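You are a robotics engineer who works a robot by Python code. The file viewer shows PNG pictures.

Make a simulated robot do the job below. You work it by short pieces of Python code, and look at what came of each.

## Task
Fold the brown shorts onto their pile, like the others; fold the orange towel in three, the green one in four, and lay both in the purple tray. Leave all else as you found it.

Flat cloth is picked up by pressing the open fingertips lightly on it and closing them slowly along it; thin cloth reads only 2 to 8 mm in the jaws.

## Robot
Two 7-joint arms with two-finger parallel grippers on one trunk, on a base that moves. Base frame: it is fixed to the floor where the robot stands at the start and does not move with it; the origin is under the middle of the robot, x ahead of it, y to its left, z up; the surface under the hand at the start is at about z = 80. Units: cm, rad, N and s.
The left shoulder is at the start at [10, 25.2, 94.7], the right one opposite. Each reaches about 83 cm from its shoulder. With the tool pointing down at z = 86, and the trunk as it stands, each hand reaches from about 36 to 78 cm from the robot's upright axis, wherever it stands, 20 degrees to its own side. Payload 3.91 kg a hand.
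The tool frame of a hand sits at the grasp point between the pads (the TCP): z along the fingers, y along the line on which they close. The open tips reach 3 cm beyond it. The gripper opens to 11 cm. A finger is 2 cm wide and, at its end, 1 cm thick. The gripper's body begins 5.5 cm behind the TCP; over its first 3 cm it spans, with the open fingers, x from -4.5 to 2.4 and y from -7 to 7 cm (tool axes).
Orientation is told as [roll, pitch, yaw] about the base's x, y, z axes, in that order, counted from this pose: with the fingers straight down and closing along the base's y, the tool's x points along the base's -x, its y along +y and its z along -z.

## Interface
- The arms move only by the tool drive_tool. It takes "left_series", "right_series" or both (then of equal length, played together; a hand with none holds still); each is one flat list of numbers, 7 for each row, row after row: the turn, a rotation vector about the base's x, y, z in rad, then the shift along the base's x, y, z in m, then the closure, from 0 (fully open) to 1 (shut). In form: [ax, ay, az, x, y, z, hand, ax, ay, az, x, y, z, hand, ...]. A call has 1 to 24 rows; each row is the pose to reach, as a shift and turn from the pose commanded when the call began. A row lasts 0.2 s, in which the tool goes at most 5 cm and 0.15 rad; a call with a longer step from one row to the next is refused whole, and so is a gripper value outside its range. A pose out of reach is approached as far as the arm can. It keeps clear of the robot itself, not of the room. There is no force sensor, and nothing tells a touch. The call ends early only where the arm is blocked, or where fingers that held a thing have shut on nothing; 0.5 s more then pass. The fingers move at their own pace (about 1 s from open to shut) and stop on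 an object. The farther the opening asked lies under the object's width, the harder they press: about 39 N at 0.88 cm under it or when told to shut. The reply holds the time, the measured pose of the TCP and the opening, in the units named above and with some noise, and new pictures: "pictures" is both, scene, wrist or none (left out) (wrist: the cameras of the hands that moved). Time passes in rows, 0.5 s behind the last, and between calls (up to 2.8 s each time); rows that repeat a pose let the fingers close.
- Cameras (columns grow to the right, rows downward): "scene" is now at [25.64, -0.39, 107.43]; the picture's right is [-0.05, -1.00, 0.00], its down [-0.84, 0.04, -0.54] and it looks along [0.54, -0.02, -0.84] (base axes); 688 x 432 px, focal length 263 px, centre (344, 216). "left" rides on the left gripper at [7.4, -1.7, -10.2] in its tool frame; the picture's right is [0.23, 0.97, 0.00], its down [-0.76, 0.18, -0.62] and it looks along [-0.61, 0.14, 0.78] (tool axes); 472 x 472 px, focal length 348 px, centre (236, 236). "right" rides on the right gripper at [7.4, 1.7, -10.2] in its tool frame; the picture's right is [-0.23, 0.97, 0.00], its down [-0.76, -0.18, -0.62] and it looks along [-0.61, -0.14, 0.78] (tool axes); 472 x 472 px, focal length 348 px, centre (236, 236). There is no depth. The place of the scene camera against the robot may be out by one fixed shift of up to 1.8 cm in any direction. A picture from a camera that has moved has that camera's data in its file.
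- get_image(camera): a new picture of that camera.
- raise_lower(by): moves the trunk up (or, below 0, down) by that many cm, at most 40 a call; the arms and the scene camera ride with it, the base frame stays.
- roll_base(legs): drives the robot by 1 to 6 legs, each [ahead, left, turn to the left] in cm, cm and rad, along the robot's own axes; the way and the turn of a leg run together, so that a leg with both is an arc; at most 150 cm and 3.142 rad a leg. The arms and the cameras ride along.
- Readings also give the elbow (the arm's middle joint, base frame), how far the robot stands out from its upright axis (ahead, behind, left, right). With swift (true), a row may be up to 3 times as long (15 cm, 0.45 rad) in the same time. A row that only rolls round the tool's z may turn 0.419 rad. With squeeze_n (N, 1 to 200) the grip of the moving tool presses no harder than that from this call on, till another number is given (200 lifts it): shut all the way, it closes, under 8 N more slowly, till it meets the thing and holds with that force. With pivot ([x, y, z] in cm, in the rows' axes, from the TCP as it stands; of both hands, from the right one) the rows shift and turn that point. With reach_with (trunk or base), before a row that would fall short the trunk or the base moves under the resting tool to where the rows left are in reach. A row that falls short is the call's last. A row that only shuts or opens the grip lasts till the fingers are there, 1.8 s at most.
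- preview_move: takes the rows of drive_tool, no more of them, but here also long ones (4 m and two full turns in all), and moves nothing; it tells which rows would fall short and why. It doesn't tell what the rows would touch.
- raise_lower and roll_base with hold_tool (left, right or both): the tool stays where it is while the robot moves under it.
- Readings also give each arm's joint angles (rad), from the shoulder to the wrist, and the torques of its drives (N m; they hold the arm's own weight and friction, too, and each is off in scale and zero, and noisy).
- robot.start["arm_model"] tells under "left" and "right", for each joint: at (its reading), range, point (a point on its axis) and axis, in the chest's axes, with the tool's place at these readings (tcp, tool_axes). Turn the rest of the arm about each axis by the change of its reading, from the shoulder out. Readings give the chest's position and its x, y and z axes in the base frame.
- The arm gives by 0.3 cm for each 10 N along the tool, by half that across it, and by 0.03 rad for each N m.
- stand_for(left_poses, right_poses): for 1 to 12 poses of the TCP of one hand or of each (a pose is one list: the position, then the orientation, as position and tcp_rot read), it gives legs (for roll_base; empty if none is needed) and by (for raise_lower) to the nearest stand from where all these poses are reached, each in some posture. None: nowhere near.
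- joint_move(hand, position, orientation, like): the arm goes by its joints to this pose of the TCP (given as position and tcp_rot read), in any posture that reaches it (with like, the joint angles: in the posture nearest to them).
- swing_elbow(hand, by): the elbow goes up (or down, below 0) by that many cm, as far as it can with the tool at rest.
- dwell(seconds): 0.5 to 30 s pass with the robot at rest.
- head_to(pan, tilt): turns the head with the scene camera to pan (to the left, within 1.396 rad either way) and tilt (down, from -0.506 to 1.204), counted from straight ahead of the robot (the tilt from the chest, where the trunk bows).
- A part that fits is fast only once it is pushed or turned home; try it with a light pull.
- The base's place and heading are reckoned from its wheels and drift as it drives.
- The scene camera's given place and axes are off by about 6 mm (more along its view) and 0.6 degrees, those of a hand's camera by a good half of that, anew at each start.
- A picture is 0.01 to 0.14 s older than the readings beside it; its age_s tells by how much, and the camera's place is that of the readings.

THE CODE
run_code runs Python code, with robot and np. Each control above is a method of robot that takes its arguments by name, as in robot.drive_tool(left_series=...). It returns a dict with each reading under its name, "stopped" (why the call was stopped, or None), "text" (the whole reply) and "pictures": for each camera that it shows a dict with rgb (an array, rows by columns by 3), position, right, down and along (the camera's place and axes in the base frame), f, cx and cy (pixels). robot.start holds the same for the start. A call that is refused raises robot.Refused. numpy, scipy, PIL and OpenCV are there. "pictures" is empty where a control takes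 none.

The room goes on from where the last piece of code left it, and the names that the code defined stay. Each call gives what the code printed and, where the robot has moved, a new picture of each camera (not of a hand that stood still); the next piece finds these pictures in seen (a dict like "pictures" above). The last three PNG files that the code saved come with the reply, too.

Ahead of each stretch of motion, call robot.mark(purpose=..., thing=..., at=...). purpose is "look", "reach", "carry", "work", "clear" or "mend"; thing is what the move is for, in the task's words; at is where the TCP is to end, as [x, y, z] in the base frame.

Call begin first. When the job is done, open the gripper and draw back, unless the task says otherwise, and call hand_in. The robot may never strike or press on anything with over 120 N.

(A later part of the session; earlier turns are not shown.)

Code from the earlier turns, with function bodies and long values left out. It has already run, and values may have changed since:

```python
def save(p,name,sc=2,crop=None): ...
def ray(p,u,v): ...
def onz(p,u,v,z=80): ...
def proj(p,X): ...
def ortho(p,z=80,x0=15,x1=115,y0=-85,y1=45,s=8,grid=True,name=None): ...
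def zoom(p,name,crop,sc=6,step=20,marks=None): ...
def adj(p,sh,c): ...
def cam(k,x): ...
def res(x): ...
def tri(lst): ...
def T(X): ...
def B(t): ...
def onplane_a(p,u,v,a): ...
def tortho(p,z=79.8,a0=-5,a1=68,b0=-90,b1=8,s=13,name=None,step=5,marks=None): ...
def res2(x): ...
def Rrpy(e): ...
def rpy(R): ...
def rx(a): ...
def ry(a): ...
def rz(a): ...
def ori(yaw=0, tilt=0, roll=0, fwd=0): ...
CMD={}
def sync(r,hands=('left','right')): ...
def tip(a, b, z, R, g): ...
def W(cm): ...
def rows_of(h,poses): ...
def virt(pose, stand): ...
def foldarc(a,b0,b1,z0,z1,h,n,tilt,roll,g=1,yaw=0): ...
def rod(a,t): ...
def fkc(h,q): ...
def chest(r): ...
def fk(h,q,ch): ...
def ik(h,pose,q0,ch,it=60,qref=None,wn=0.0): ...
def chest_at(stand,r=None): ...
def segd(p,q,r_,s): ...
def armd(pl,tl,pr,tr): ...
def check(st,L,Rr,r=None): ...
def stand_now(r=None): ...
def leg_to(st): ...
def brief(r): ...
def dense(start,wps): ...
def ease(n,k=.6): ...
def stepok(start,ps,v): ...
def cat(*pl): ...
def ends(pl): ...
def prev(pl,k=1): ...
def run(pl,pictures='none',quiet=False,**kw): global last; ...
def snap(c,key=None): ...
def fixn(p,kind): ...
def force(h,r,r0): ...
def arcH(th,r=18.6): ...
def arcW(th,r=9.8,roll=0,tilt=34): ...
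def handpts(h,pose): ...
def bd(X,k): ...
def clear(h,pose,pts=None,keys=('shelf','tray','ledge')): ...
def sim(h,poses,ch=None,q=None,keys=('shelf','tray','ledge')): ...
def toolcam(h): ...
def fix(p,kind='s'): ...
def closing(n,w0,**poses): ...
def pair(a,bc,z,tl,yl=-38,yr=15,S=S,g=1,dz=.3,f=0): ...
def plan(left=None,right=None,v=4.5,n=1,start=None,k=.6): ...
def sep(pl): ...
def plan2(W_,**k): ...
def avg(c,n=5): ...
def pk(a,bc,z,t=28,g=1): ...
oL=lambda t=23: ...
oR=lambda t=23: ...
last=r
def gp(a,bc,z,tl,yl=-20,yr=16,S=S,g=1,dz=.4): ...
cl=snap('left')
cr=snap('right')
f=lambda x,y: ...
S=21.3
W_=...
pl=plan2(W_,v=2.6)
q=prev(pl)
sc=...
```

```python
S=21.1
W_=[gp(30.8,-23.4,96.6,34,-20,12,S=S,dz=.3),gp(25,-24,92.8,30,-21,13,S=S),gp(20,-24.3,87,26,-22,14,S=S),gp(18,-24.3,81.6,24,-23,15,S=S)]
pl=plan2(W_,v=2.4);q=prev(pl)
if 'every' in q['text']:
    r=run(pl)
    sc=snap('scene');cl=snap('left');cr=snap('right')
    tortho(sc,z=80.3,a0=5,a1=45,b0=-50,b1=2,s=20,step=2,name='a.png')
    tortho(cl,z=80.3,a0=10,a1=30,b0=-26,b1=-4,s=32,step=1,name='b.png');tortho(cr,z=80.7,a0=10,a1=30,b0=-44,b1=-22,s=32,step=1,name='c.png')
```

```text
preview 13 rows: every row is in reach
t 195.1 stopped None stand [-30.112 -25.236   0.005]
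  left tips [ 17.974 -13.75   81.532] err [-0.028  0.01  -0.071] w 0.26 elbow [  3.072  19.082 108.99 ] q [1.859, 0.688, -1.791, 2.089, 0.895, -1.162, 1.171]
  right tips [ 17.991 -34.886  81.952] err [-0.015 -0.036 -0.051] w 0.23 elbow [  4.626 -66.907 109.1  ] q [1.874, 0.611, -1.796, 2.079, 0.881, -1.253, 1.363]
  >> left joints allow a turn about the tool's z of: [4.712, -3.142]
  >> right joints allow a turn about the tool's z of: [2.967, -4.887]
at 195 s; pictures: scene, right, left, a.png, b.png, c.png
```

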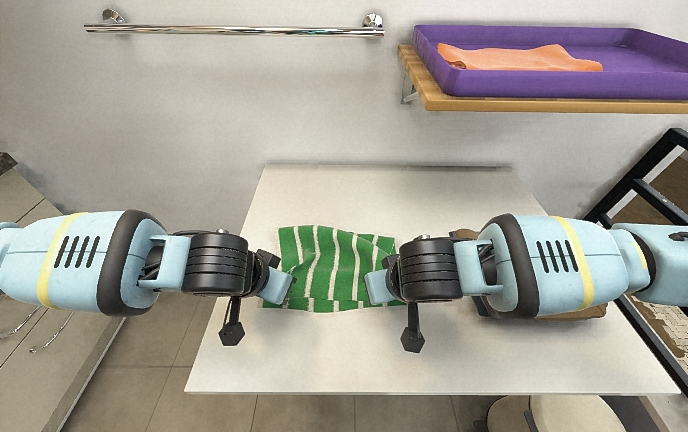

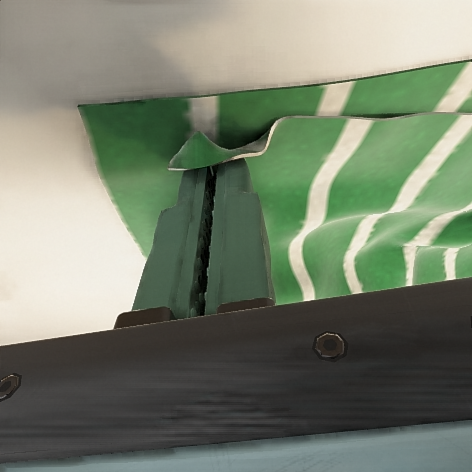

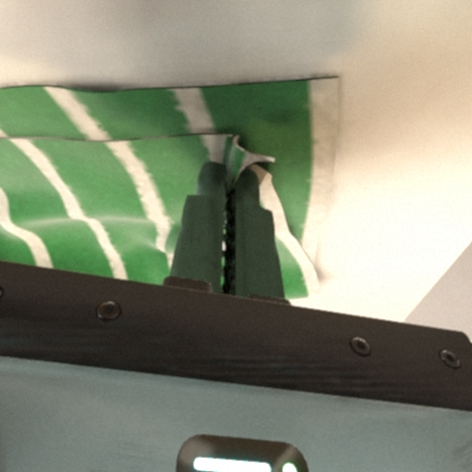

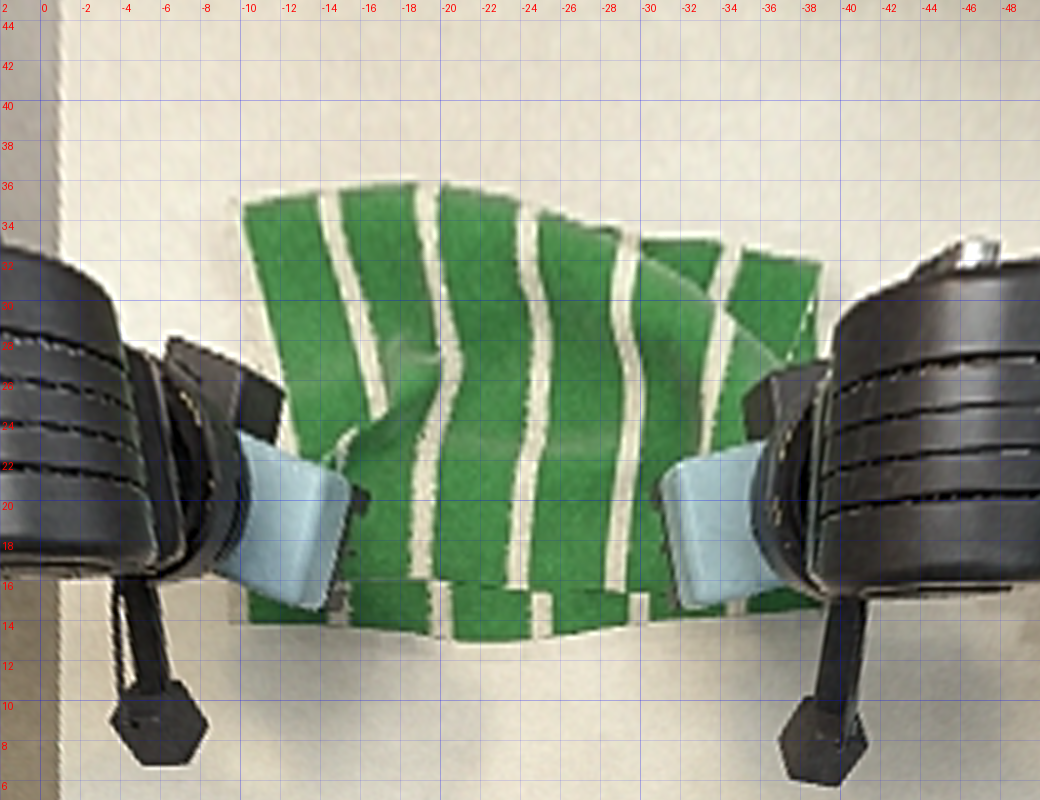

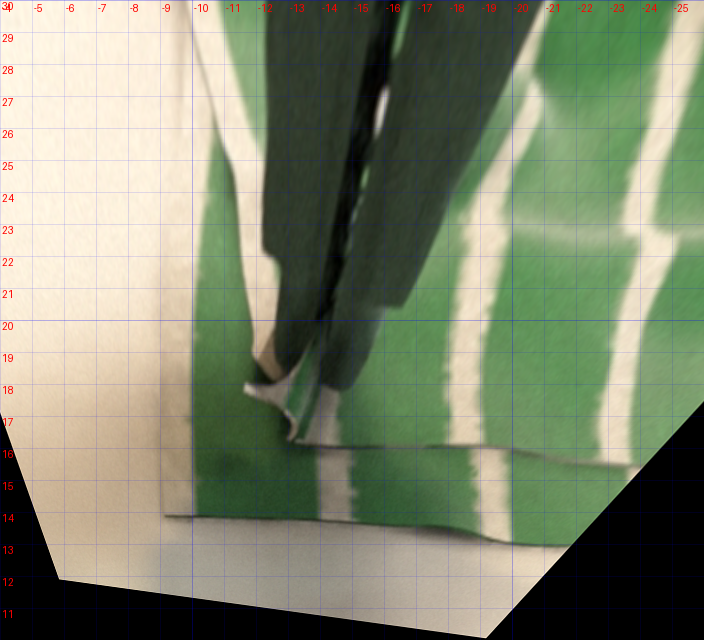

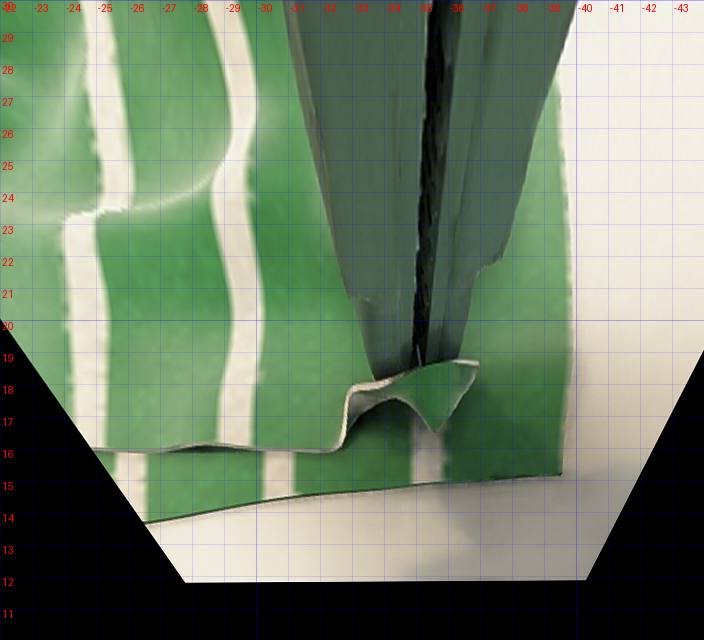

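```python
S=21.2
W_=[gp(20,-24.5,89,27,-22,14,S=S),gp(26,-24.5,96,40,-20,12,S=S),gp(32.5,-24.5,99.2,54,-18,10,S=S,dz=0),gp(36.2,-24.5,96.6,54,-18,10,S=S,dz=0)]
pa=plan2(W_,v=2.8)
W_=[gp(30.5,-24.7,96.4,46,-19,11,S=S,dz=.2),gp(23.3,-24.9,93.2,33,-21,13,S=S),gp(18.2,-25,87,26,-22,14,S=S),(tip(16,-14.4,81.4,ori(-23,24),1),tip(16.7,-35.6,81.8,ori(15,24),1))]
pb=plan2(W_,v=2.4,start=ends(pa))
def minclear(pl,keys=('shelf','tray','ledge')):
    o={}
    for h in pl:
        q=np.array(last[h+'_joint angles']);m=1e9
        for p in pl[h]:
            q,e,pts=ik(h,p,q,chest(last),100);m=min(m,min(clear(h,p,pts,keys)[0].values()))
        o[h]=m
    print('clearance',o);return min(o.values())
mc=minclear(cat(pa,pb));q=prev(cat(pa,pb))
if mc>1.8 and 'every' in q['text']:
    robot.mark(purpose='mend',thing='green towel',at=B([16,-14.4,84]).tolist())
    r=run(pa)
    sc=snap('scene');tortho(sc,z=80.1,a0=5,a1=45,b0=-50,b1=2,s=20,step=2,name='a.png')
```

```text
clearance {'left': 20.4, 'right': 4.0}
preview 29 rows: every row is in reach
t 198.4 stopped None stand [-30.112 -25.236   0.005]
  left tips [ 36.19  -13.893  96.53 ] err [-0.012  0.008 -0.073] w 0.26 elbow [  4.126  18.307 112.3  ] q [1.97, 0.663, -1.634, 1.813, 0.66, -0.939, 1.154]
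  right tips [ 36.183 -35.087  96.573] err [-0.015  0.016 -0.023] w 0.23 elbow [  5.717 -65.914 113.1  ] q [2.007, 0.579, -1.677, 1.805, 0.607, -1.093, 1.346]
  >> left joints allow a turn about the tool's z of: [5.061, -3.142]
  >> right joints allow a turn about the tool's z of: [2.967, -5.061]
at 199 s; pictures: scene, right, left, a.png
```

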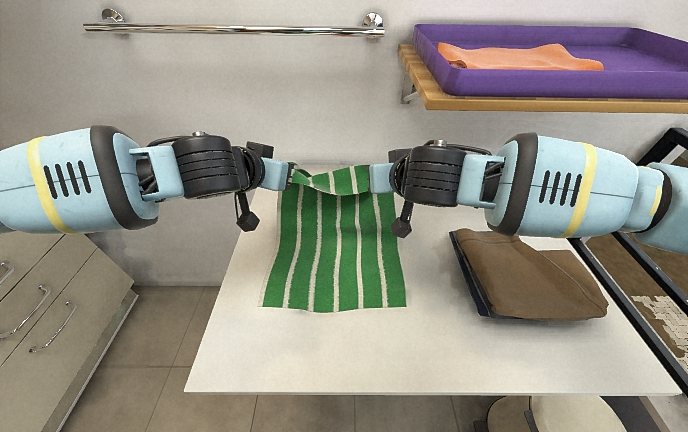

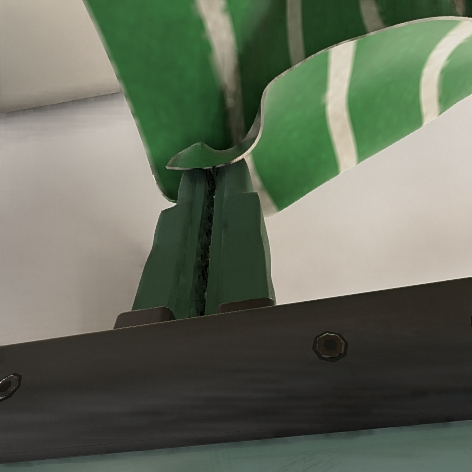

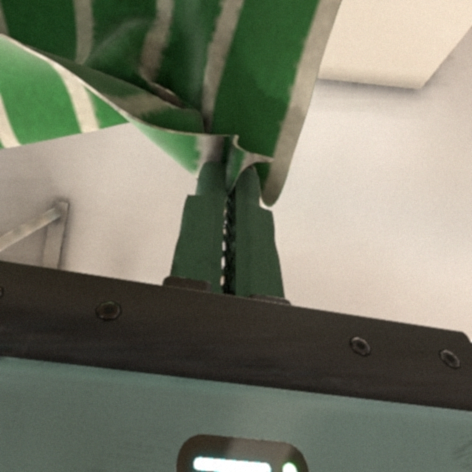

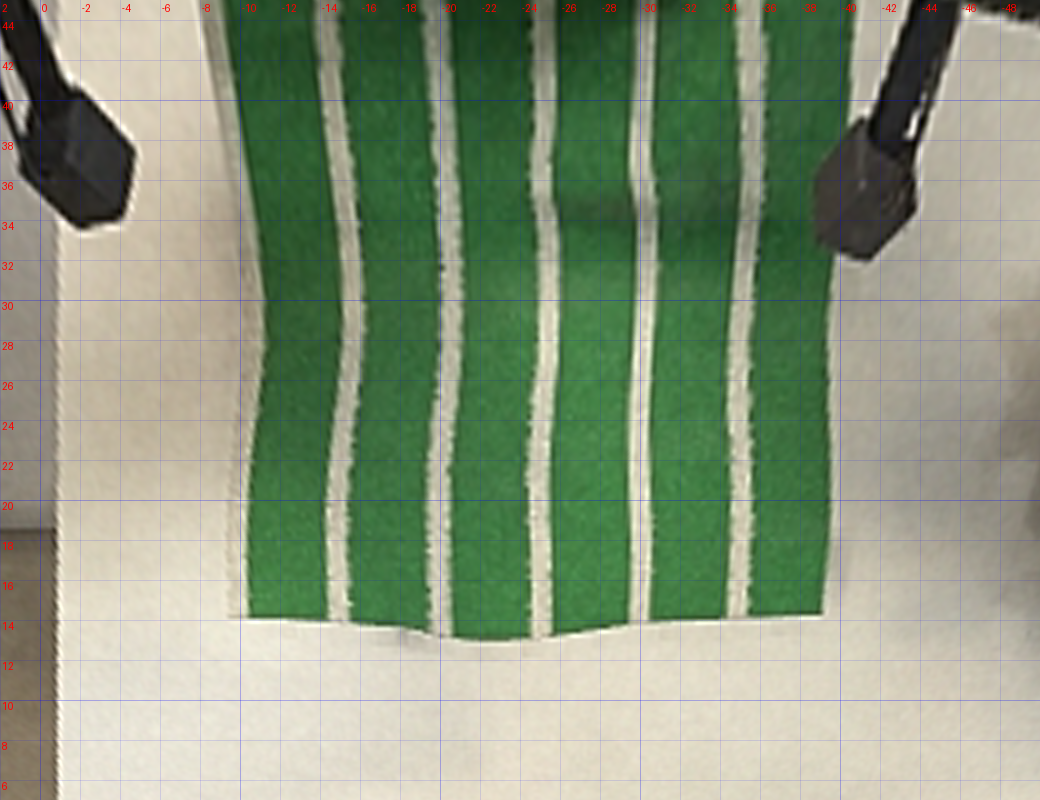

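```python
S=21.9
W_=[gp(30.5,-25,97.6,46,-19,11,S=S,dz=.2),gp(23.2,-25.1,94.3,33,-21,13,S=S),gp(17.9,-25.2,87.4,26,-22,14,S=S),(tip(16.1,-14.3,81.4,ori(-23,24),1),tip(16.4,-36.2,81.8,ori(15,24),1))]
pb=plan2(W_,v=2.4);mc=minclear(pb);q=prev(pb)
if mc>1.8 and 'every' in q['text']:
    r=run(pb)
    sc=snap('scene');cl=snap('left');cr=snap('right')
    tortho(sc,z=80.3,a0=5,a1=45,b0=-50,b1=2,s=20,step=2,name='a.png')
    tortho(cl,z=80.3,a0=10,a1=30,b0=-26,b1=-4,s=32,step=1,name='b.png');tortho(cr,z=80.7,a0=10,a1=30,b0=-44,b1=-22,s=32,step=1,name='c.png')
```

```text
clearance {'left': 20.5, 'right': 4.2}
preview 16 rows: every row is in reach
t 202.4 stopped None stand [-30.112 -25.236   0.005]
  left tips [ 16.136 -14.284  81.332] err [ 0.036  0.03  -0.071] w 0.26 elbow [  3.258  18.811 108.89 ] q [1.862, 0.679, -1.813, 2.143, 0.862, -1.185, 1.234]
  right tips [ 16.416 -36.224  81.8  ] err [ 0.018 -0.034 -0.001] w 0.23 elbow [  3.783 -68.405 109.09 ] q [1.871, 0.663, -1.81, 2.147, 0.857, -1.257, 1.384]
  >> left joints allow a turn about the tool's z of: [4.712, -3.142]
  >> right joints allow a turn about the tool's z of: [2.967, -4.887]
at 202 s; pictures: scene, right, left, a.png, b.png, c.png
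```

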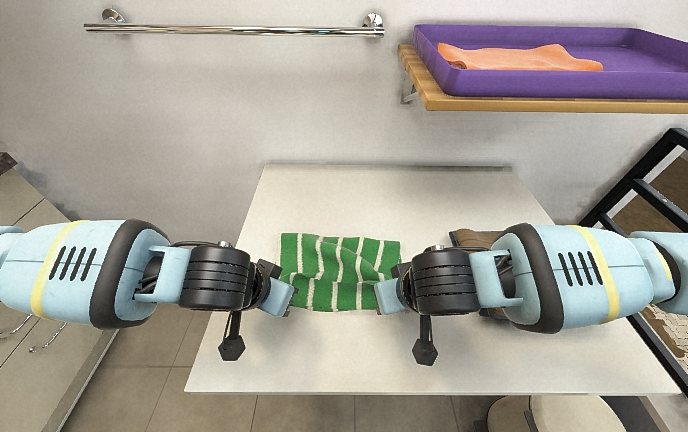

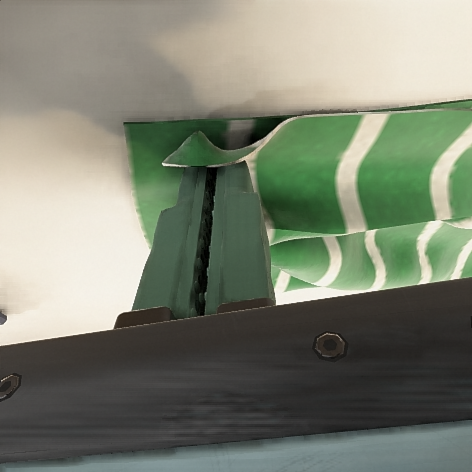

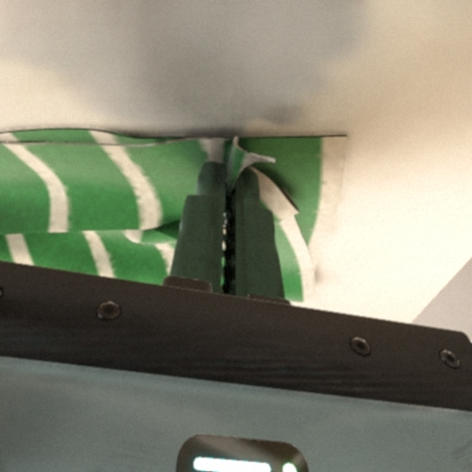

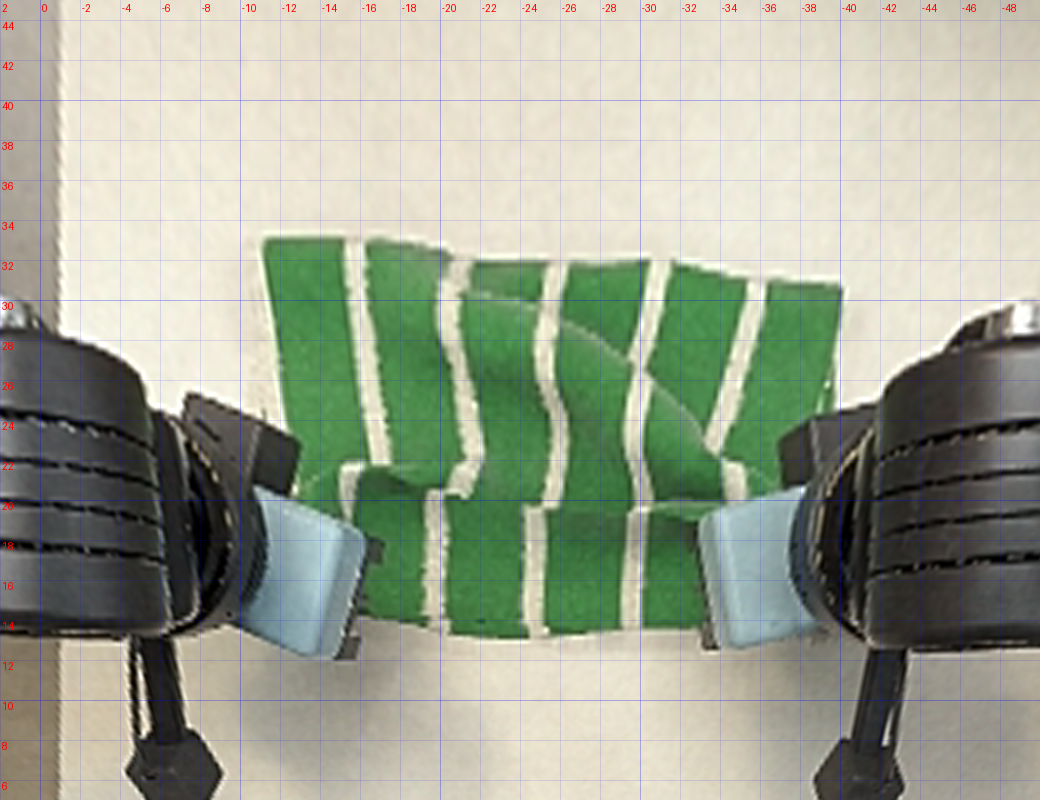

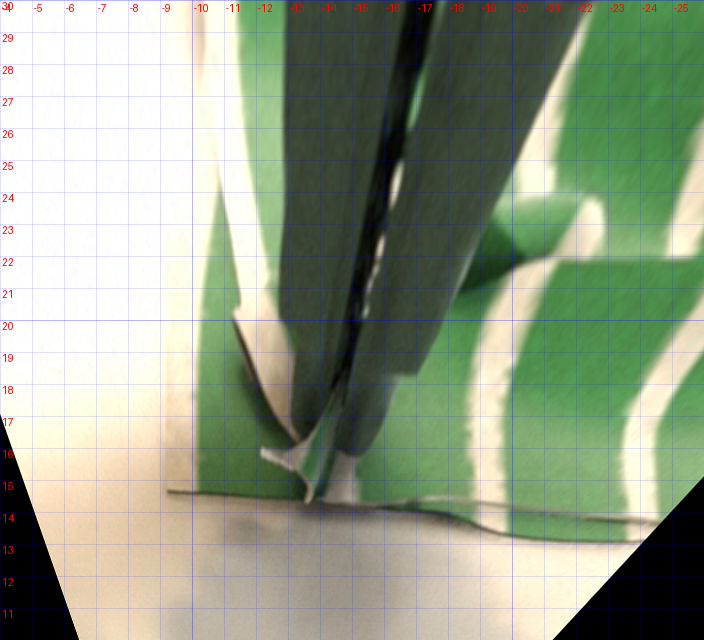

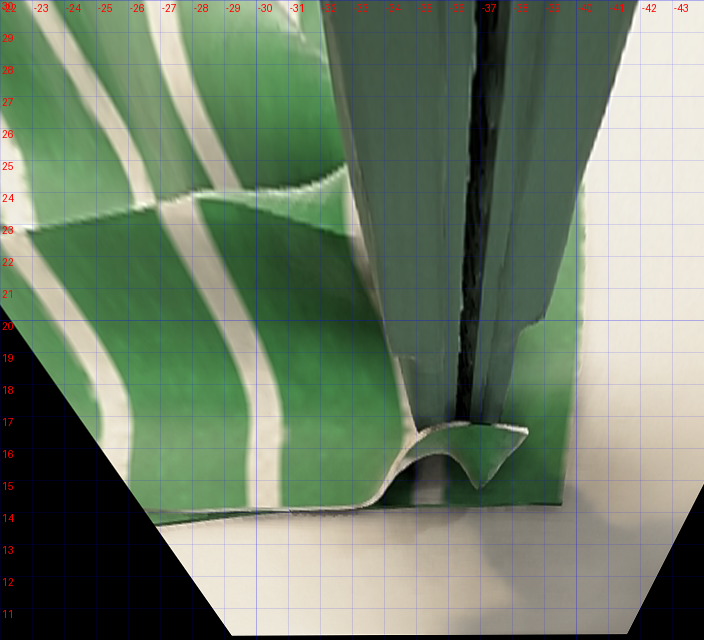

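```python
S=21.7
W_=[gp(19,-25,86.5,27,-22,14,S=S),gp(28,-24.9,92,40,-20,12,S=S),gp(38,-24.8,91,50,-19,11,S=S),gp(45,-24.7,85.5,42,-19,11,S=S)]
pa=plan2(W_,v=2.8);mc=minclear(pa);q=prev(pa)
if mc>1.8 and 'every' in q['text']:
    r=run(pa)
    sc=snap('scene');tortho(sc,z=80.1,a0=5,a1=58,b0=-50,b1=2,s=18,step=2,name='a.png')
```

```text
clearance {'left': 22.5, 'right': 3.9}
preview 17 rows: every row is in reach
t 206.3 stopped None stand [-30.112 -25.236   0.005]
  left tips [ 44.968 -13.83   85.52 ] err [-0.034  0.015  0.021] w 0.26 elbow [  7.771   9.663 109.29 ] q [1.894, 0.377, -1.73, 1.143, 1.07, -0.703, 0.714]
  right tips [ 44.926 -35.502  85.865] err [-0.077  0.039 -0.039] w 0.23 elbow [  8.204 -58.495 109.31 ] q [1.892, 0.34, -1.719, 1.159, 0.942, -0.805, 0.939]
  >> left joints allow a turn about the tool's z of: [3.84, -3.316]
  >> right joints allow a turn about the tool's z of: [3.142, -4.189]
at 207 s; pictures: scene, right, left, a.png
```

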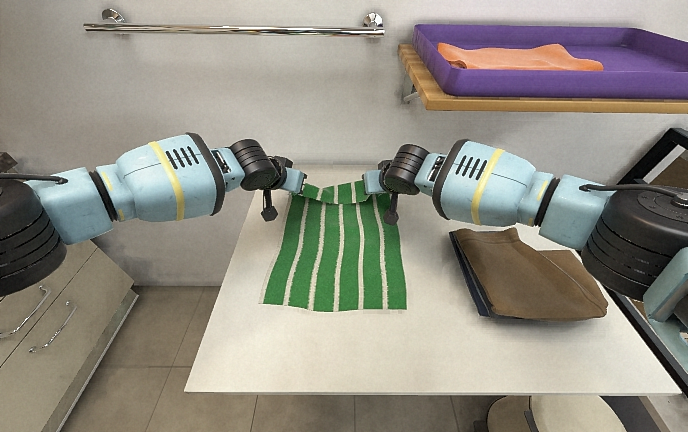

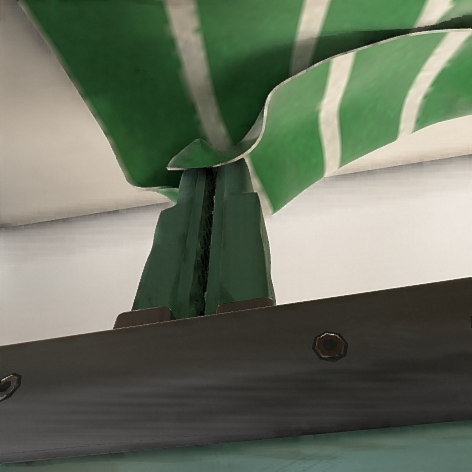

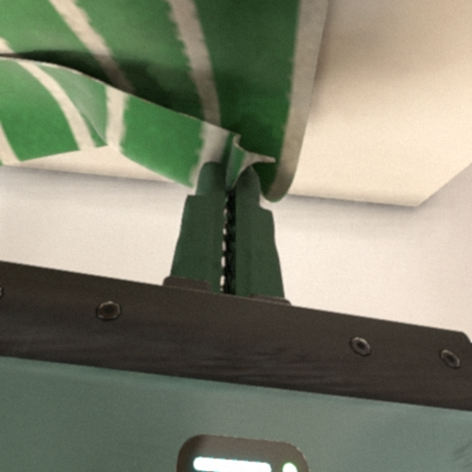

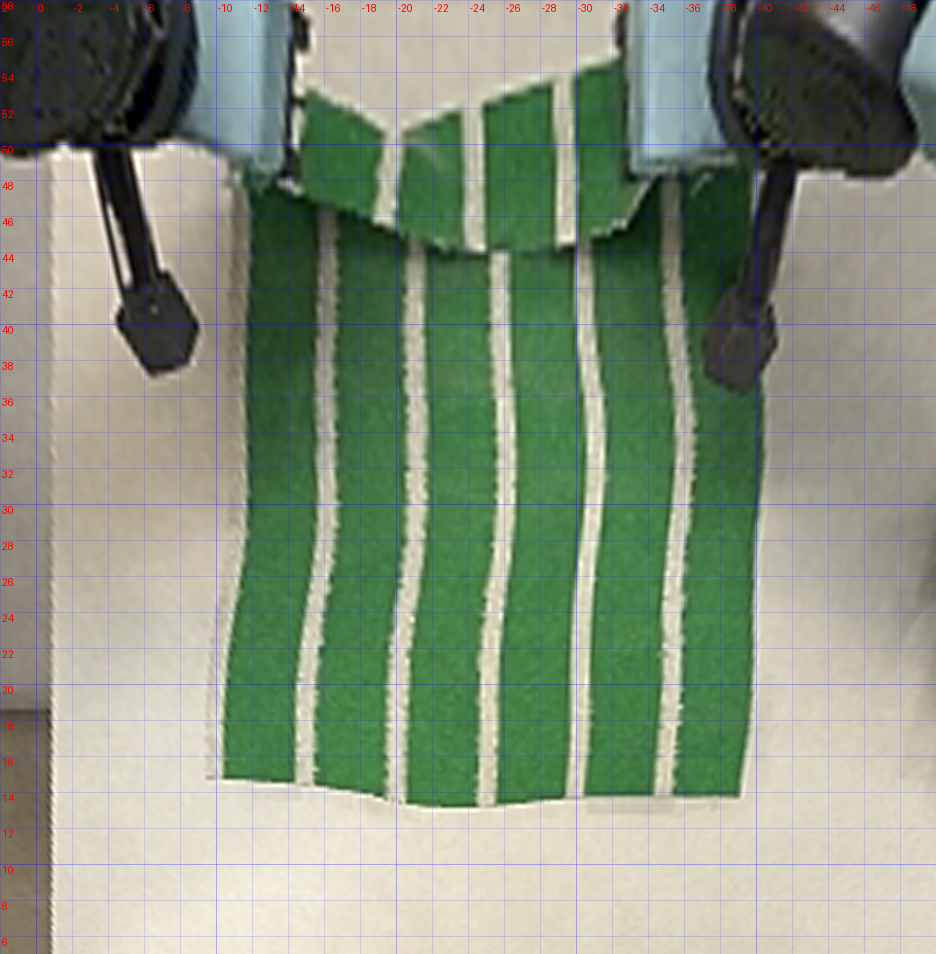

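```python
S=21.7
robot.mark(purpose='work',thing='green towel',at=B([16,-14,84]).tolist())
W_=[gp(40,-25,86,32,-20,12,S=S),gp(32,-25.2,86.8,24,-21,13,S=S),gp(24,-25,85.8,20,-22,14,S=S),gp(18.6,-24.9,83.6,20,-23,14,S=S),(tip(16.5,-14.1,81.4,ori(-24,20),1),tip(15.7,-35.8,81.8,ori(14,20),1))]
pb=plan2(W_,v=2.2);mc=minclear(pb);q=prev(pb)
if mc>1.8 and 'every' in q['text']:
    r=run(pb)
    sc=snap('scene');cl=snap('left');cr=snap('right')
    tortho(sc,z=80.3,a0=5,a1=45,b0=-50,b1=2,s=20,step=2,name='a.png')
```

```text
clearance {'left': 21.5, 'right': 2.6}
preview 19 rows: every row is in reach
t 211.0 stopped None stand [-30.112 -25.236   0.005]
  left tips [ 16.534 -14.111  81.359] err [ 0.043 -0.005 -0.039] w 0.26 elbow [  4.072  18.086 110.59 ] q [1.93, 0.651, -1.857, 2.087, 0.997, -1.155, 1.169]
  right tips [ 15.695 -35.787  81.791] err [-0.006  0.017 -0.009] w 0.23 elbow [  4.558 -67.35  109.9  ] q [1.904, 0.625, -1.82, 2.122, 0.958, -1.272, 1.386]
  >> left joints allow a turn about the tool's z of: [4.538, -3.142]
  >> right joints allow a turn about the tool's z of: [2.967, -4.887]
at 211 s; pictures: scene, right, left, a.png
```

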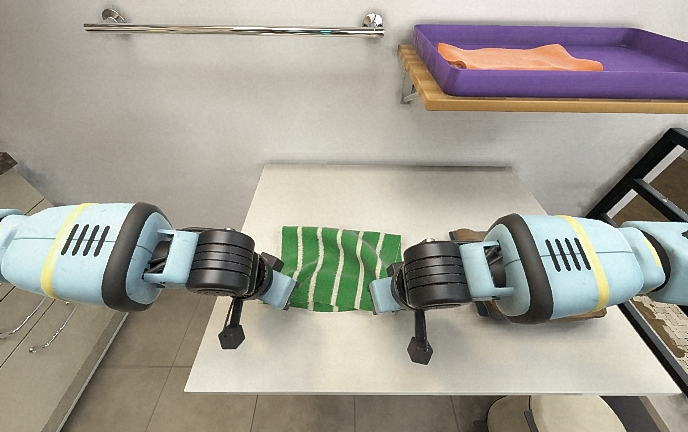

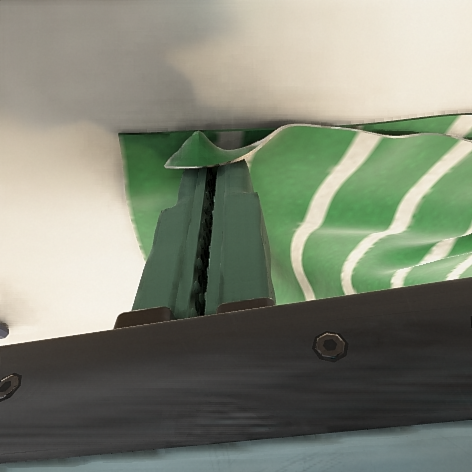

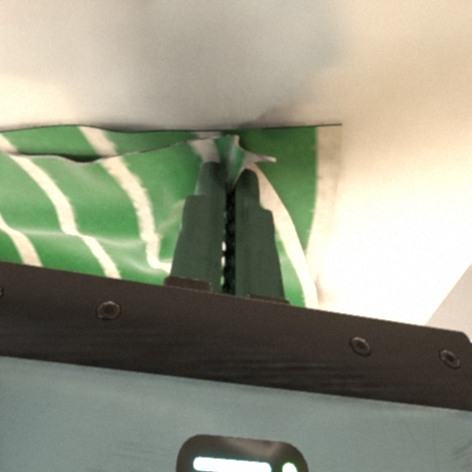

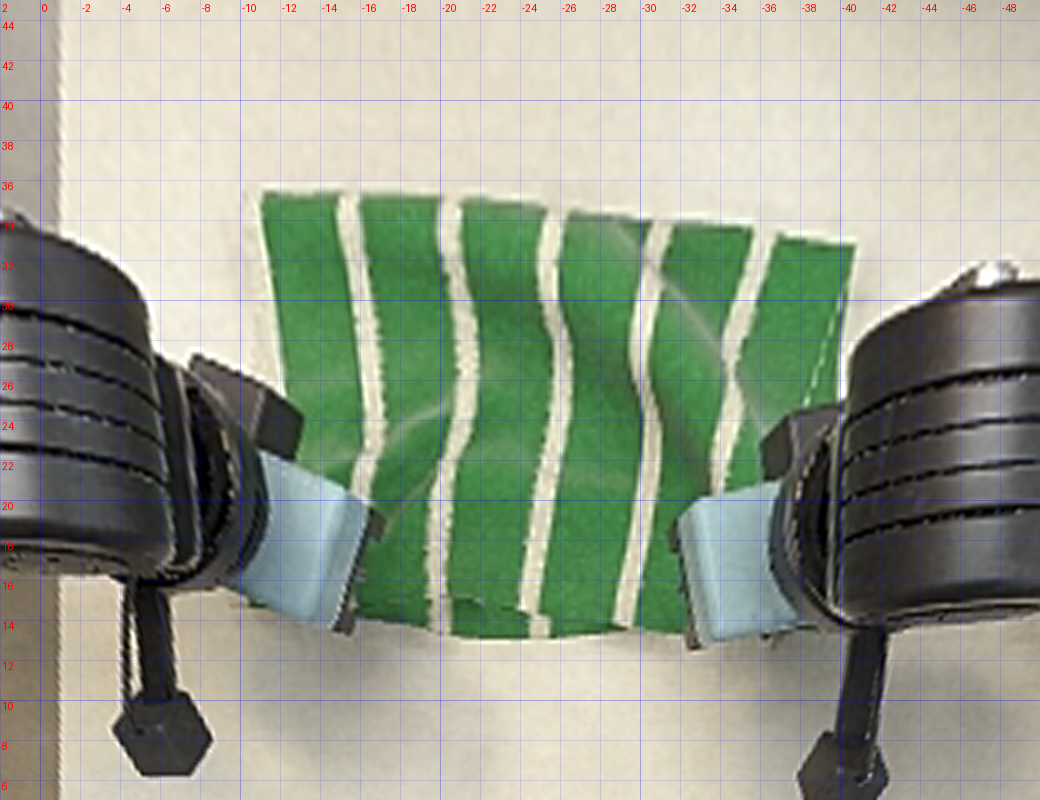

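```python
robot.mark(purpose='clear',thing='green towel',at=B([26,-6,90]).tolist())
p1=plan(left=[tip(16.8,-12.4,81.1,ori(-18,20),W(3.6)),tip(17,-7.6,81.0,ori(-14,20),W(4))],right=[tip(16,-37.5,81.5,ori(10,20),W(3.6)),tip(16.2,-42.3,81.4,ori(6,20),W(4))],v=1.3)
p2=plan(left=[tip(18.5,-6,85.5,ori(-25,18),W(5)),tip(26,-6,90,ori(-100,10),W(6))],right=[tip(16,-43,86,ori(5,20),W(5)),tip(13,-43,91,ori(0,18),W(6))],start=ends(p1))
pl=cat(p1,p2);mc=minclear(pl,('shelf','pile'));q=prev(pl)
if mc>0.5 and 'every' in q['text']:
    r=run(pl)
    sc=snap('scene');tortho(sc,z=80.3,a0=5,a1=45,b0=-50,b1=2,s=22,step=2,name='a.png')
```

```text
clearance {'left': 30.1, 'right': 3.4}
preview 22 rows: every row is in reach
t 215.8 stopped None stand [-30.112 -25.236   0.005]
  left tips [26.016 -6.02  89.955] err [ 0.027 -0.024 -0.044] w 5.89 elbow [  4.095  18.309 115.52 ] q [2.087, 0.661, -1.74, 1.506, 1.77, -1.337, -0.934]
  right tips [ 13.003 -43.028  90.996] err [ 0.006 -0.03  -0.003] w 5.94 elbow [  0.38  -73.118 115.51 ] q [2.094, 0.845, -1.731, 2.323, 1.213, -1.436, 1.515]
  >> left joints allow a turn about the tool's z of: [2.094, -4.014]
  >> right joints allow a turn about the tool's z of: [1.571, -4.712]
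at 216 s; pictures: scene, right, left, a.png
```

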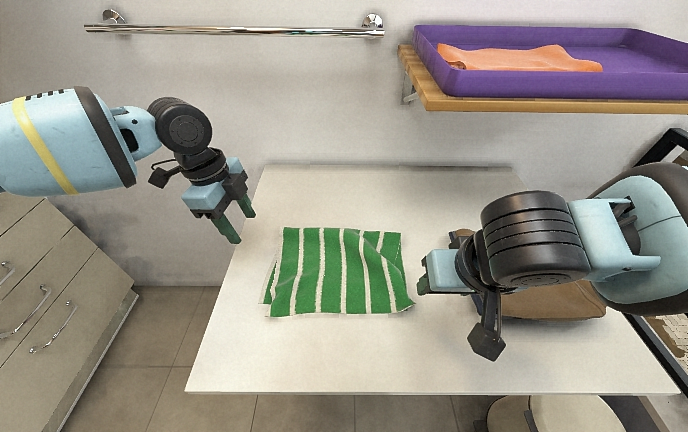

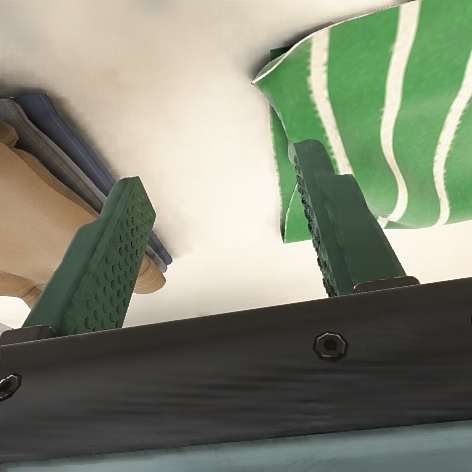

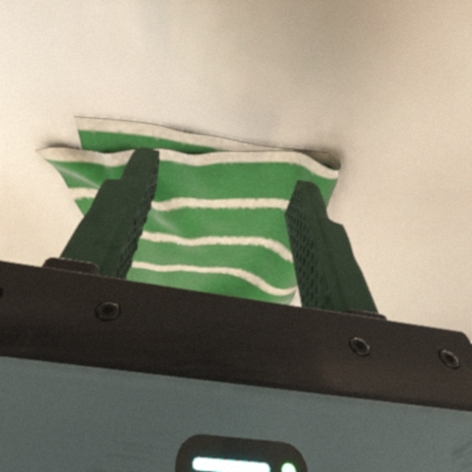

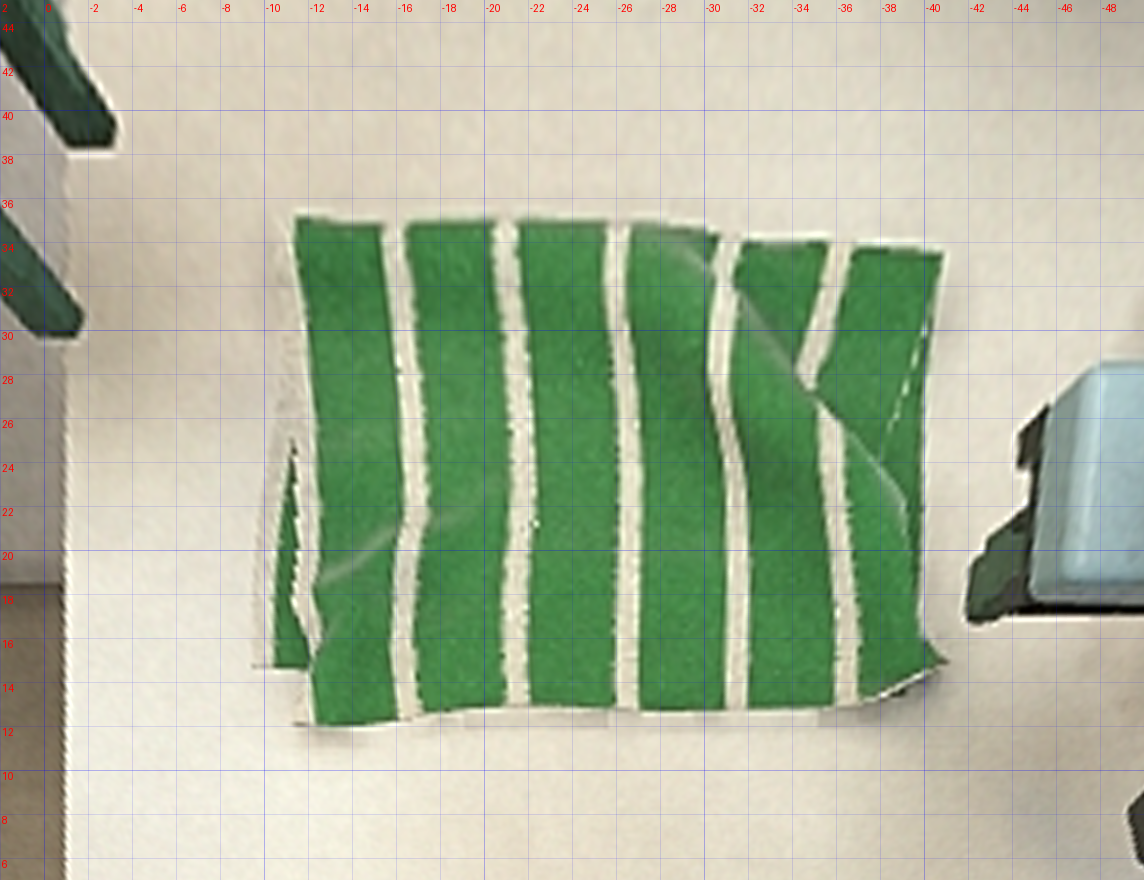

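```python
robot.mark(purpose='reach',thing='green towel',at=B([32,-25.6,83]).tolist())
oL=lambda t=-10:ori(-181,t);oR=lambda t=18:ori(-1,t)
gL=(31.8,-25.7);gR=(16.3,-25.3)
pl=plan(left=[tip(30,-19,87.5,ori(-160,-4),W(6)),tip(gL[0],gL[1]+.3,83.3,oL(),W(6)),tip(*gL,80.1,oL(),W(6))],
        right=[tip(15,-31,88,oR(),W(6)),tip(gR[0],gR[1]-.3,83.7,oR(),W(6)),tip(*gR,80.55,oR(),W(6))],v=2.8)
mc=minclear(pl,('shelf','pile'));q=prev(pl)
if mc>1 and 'every' in q['text']: r=run(pl)
```

```text
clearance {'left': 10.5, 'right': 9.0}
preview 14 rows: every row is in reach
t 219.1 stopped None stand [-30.109 -25.246   0.005]
  left tips [ 31.846 -25.718  80.387] err [ 0.036 -0.023  0.286] w 5.89 elbow [  9.07   -2.729 110.09 ] q [1.93, 0.0, -1.836, 0.981, 1.48, -1.201, -2.126]
  right tips [ 16.293 -25.292  80.85 ] err [-0.018  0.013  0.297] w 5.94 elbow [  8.734 -55.157 108.89 ] q [1.888, 0.237, -1.803, 1.841, 1.044, -1.395, 1.723]
  >> left joints allow a turn about the tool's z of: [0.873, -5.061]
  >> right joints allow a turn about the tool's z of: [2.269, -4.887]
at 219 s; pictures: scene, right, left
```

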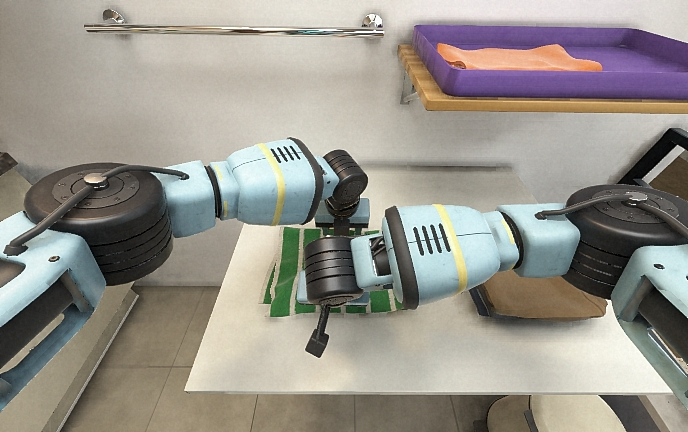

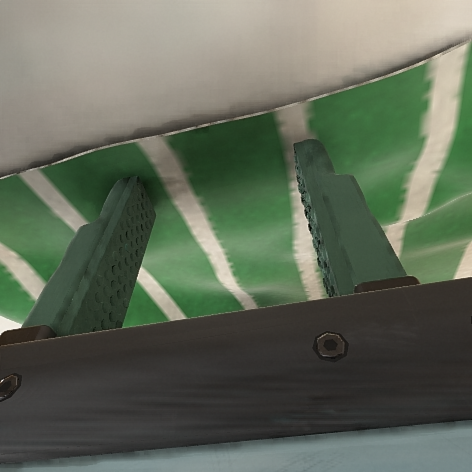

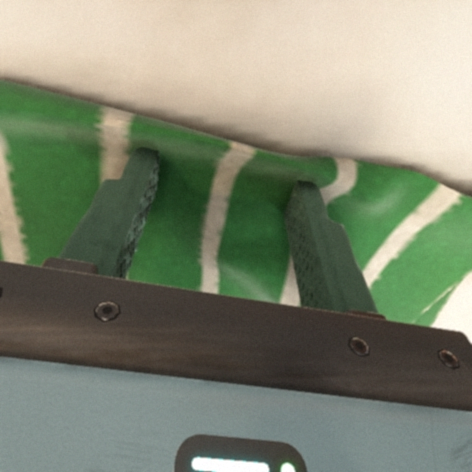

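```python
robot.mark(purpose='work',thing='green towel',at=B([30,-25.7,92]).tolist())
c=closing(10,5.9,left=CMD['left'],right=CMD['right'])
for h in c: c[h]+=[c[h][-1]]
r=run(c)
r=run(plan(left=[tip(gL[0],gL[1],87,oL(),1)],right=[tip(gR[0],gR[1],87.45,oR(),1)],v=2.2))
```

```text
t 223.3 stopped None stand [-30.112 -25.236   0.005]
  left tips [ 31.812 -25.717  80.415] err [ 0.014 -0.018  0.316] w 0.38 elbow [  9.176  -2.701 110.09 ] q [1.93, 0.0, -1.833, 0.979, 1.48, -1.204, -2.133]
  right tips [ 16.27  -25.246  80.82 ] err [-0.041  0.059  0.267] w 1.07 elbow [  8.766 -55.159 108.8  ] q [1.888, 0.236, -1.801, 1.841, 1.042, -1.396, 1.721]
  >> left joints allow a turn about the tool's z of: [0.873, -5.061]
  >> right joints allow a turn about the tool's z of: [2.269, -4.887]
t 224.6 stopped None stand [-30.112 -25.236   0.005]
  left tips [ 31.817 -25.711  86.993] err [ 0.033 -0.013 -0.004] w 0.29 elbow [  9.413  -1.686 114.1  ] q [2.051, 0.031, -1.801, 1.056, 1.553, -1.292, -2.117]
  right tips [ 16.278 -25.294  87.485] err [-0.016  0.003  0.037] w 1.04 elbow [  9.116 -55.697 112.79 ] q [2.007, 0.257, -1.717, 1.902, 1.185, -1.471, 1.705]
  >> left joints allow a turn about the tool's z of: [0.873, -5.061]
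  >> right joints allow a turn about the tool's z of: [1.571, -4.712]
at 225 s; pictures: scene, right, left
```

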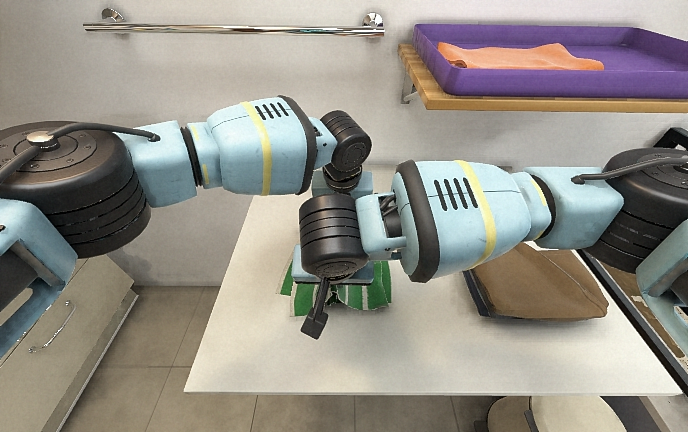

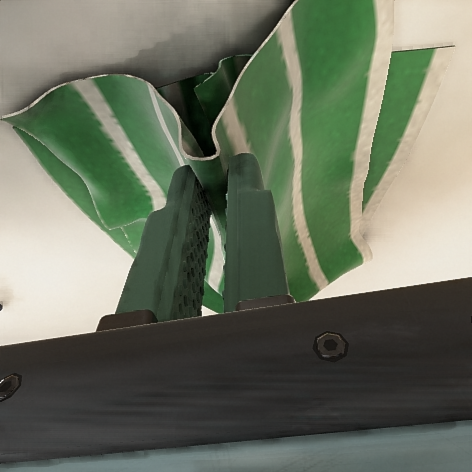

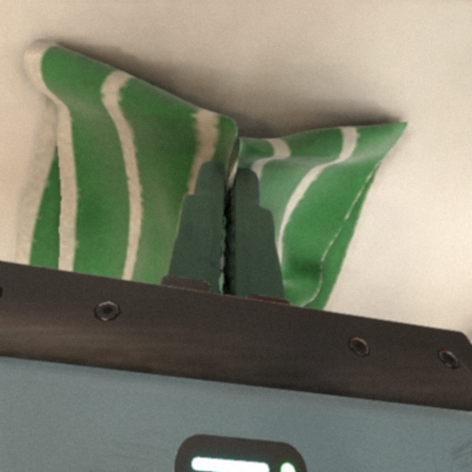

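```python
cl=avg('left');cr=avg('right');sc=snap('scene')
zoom(cr,'a.png',(0,0,472,330),3,40);zoom(cl,'b.png',(0,20,430,330),3,40);zoom(sc,'c.png',(260,240,410,340),8,20)
```

```text
at 225 s; pictures: a.png, b.png, c.png
```

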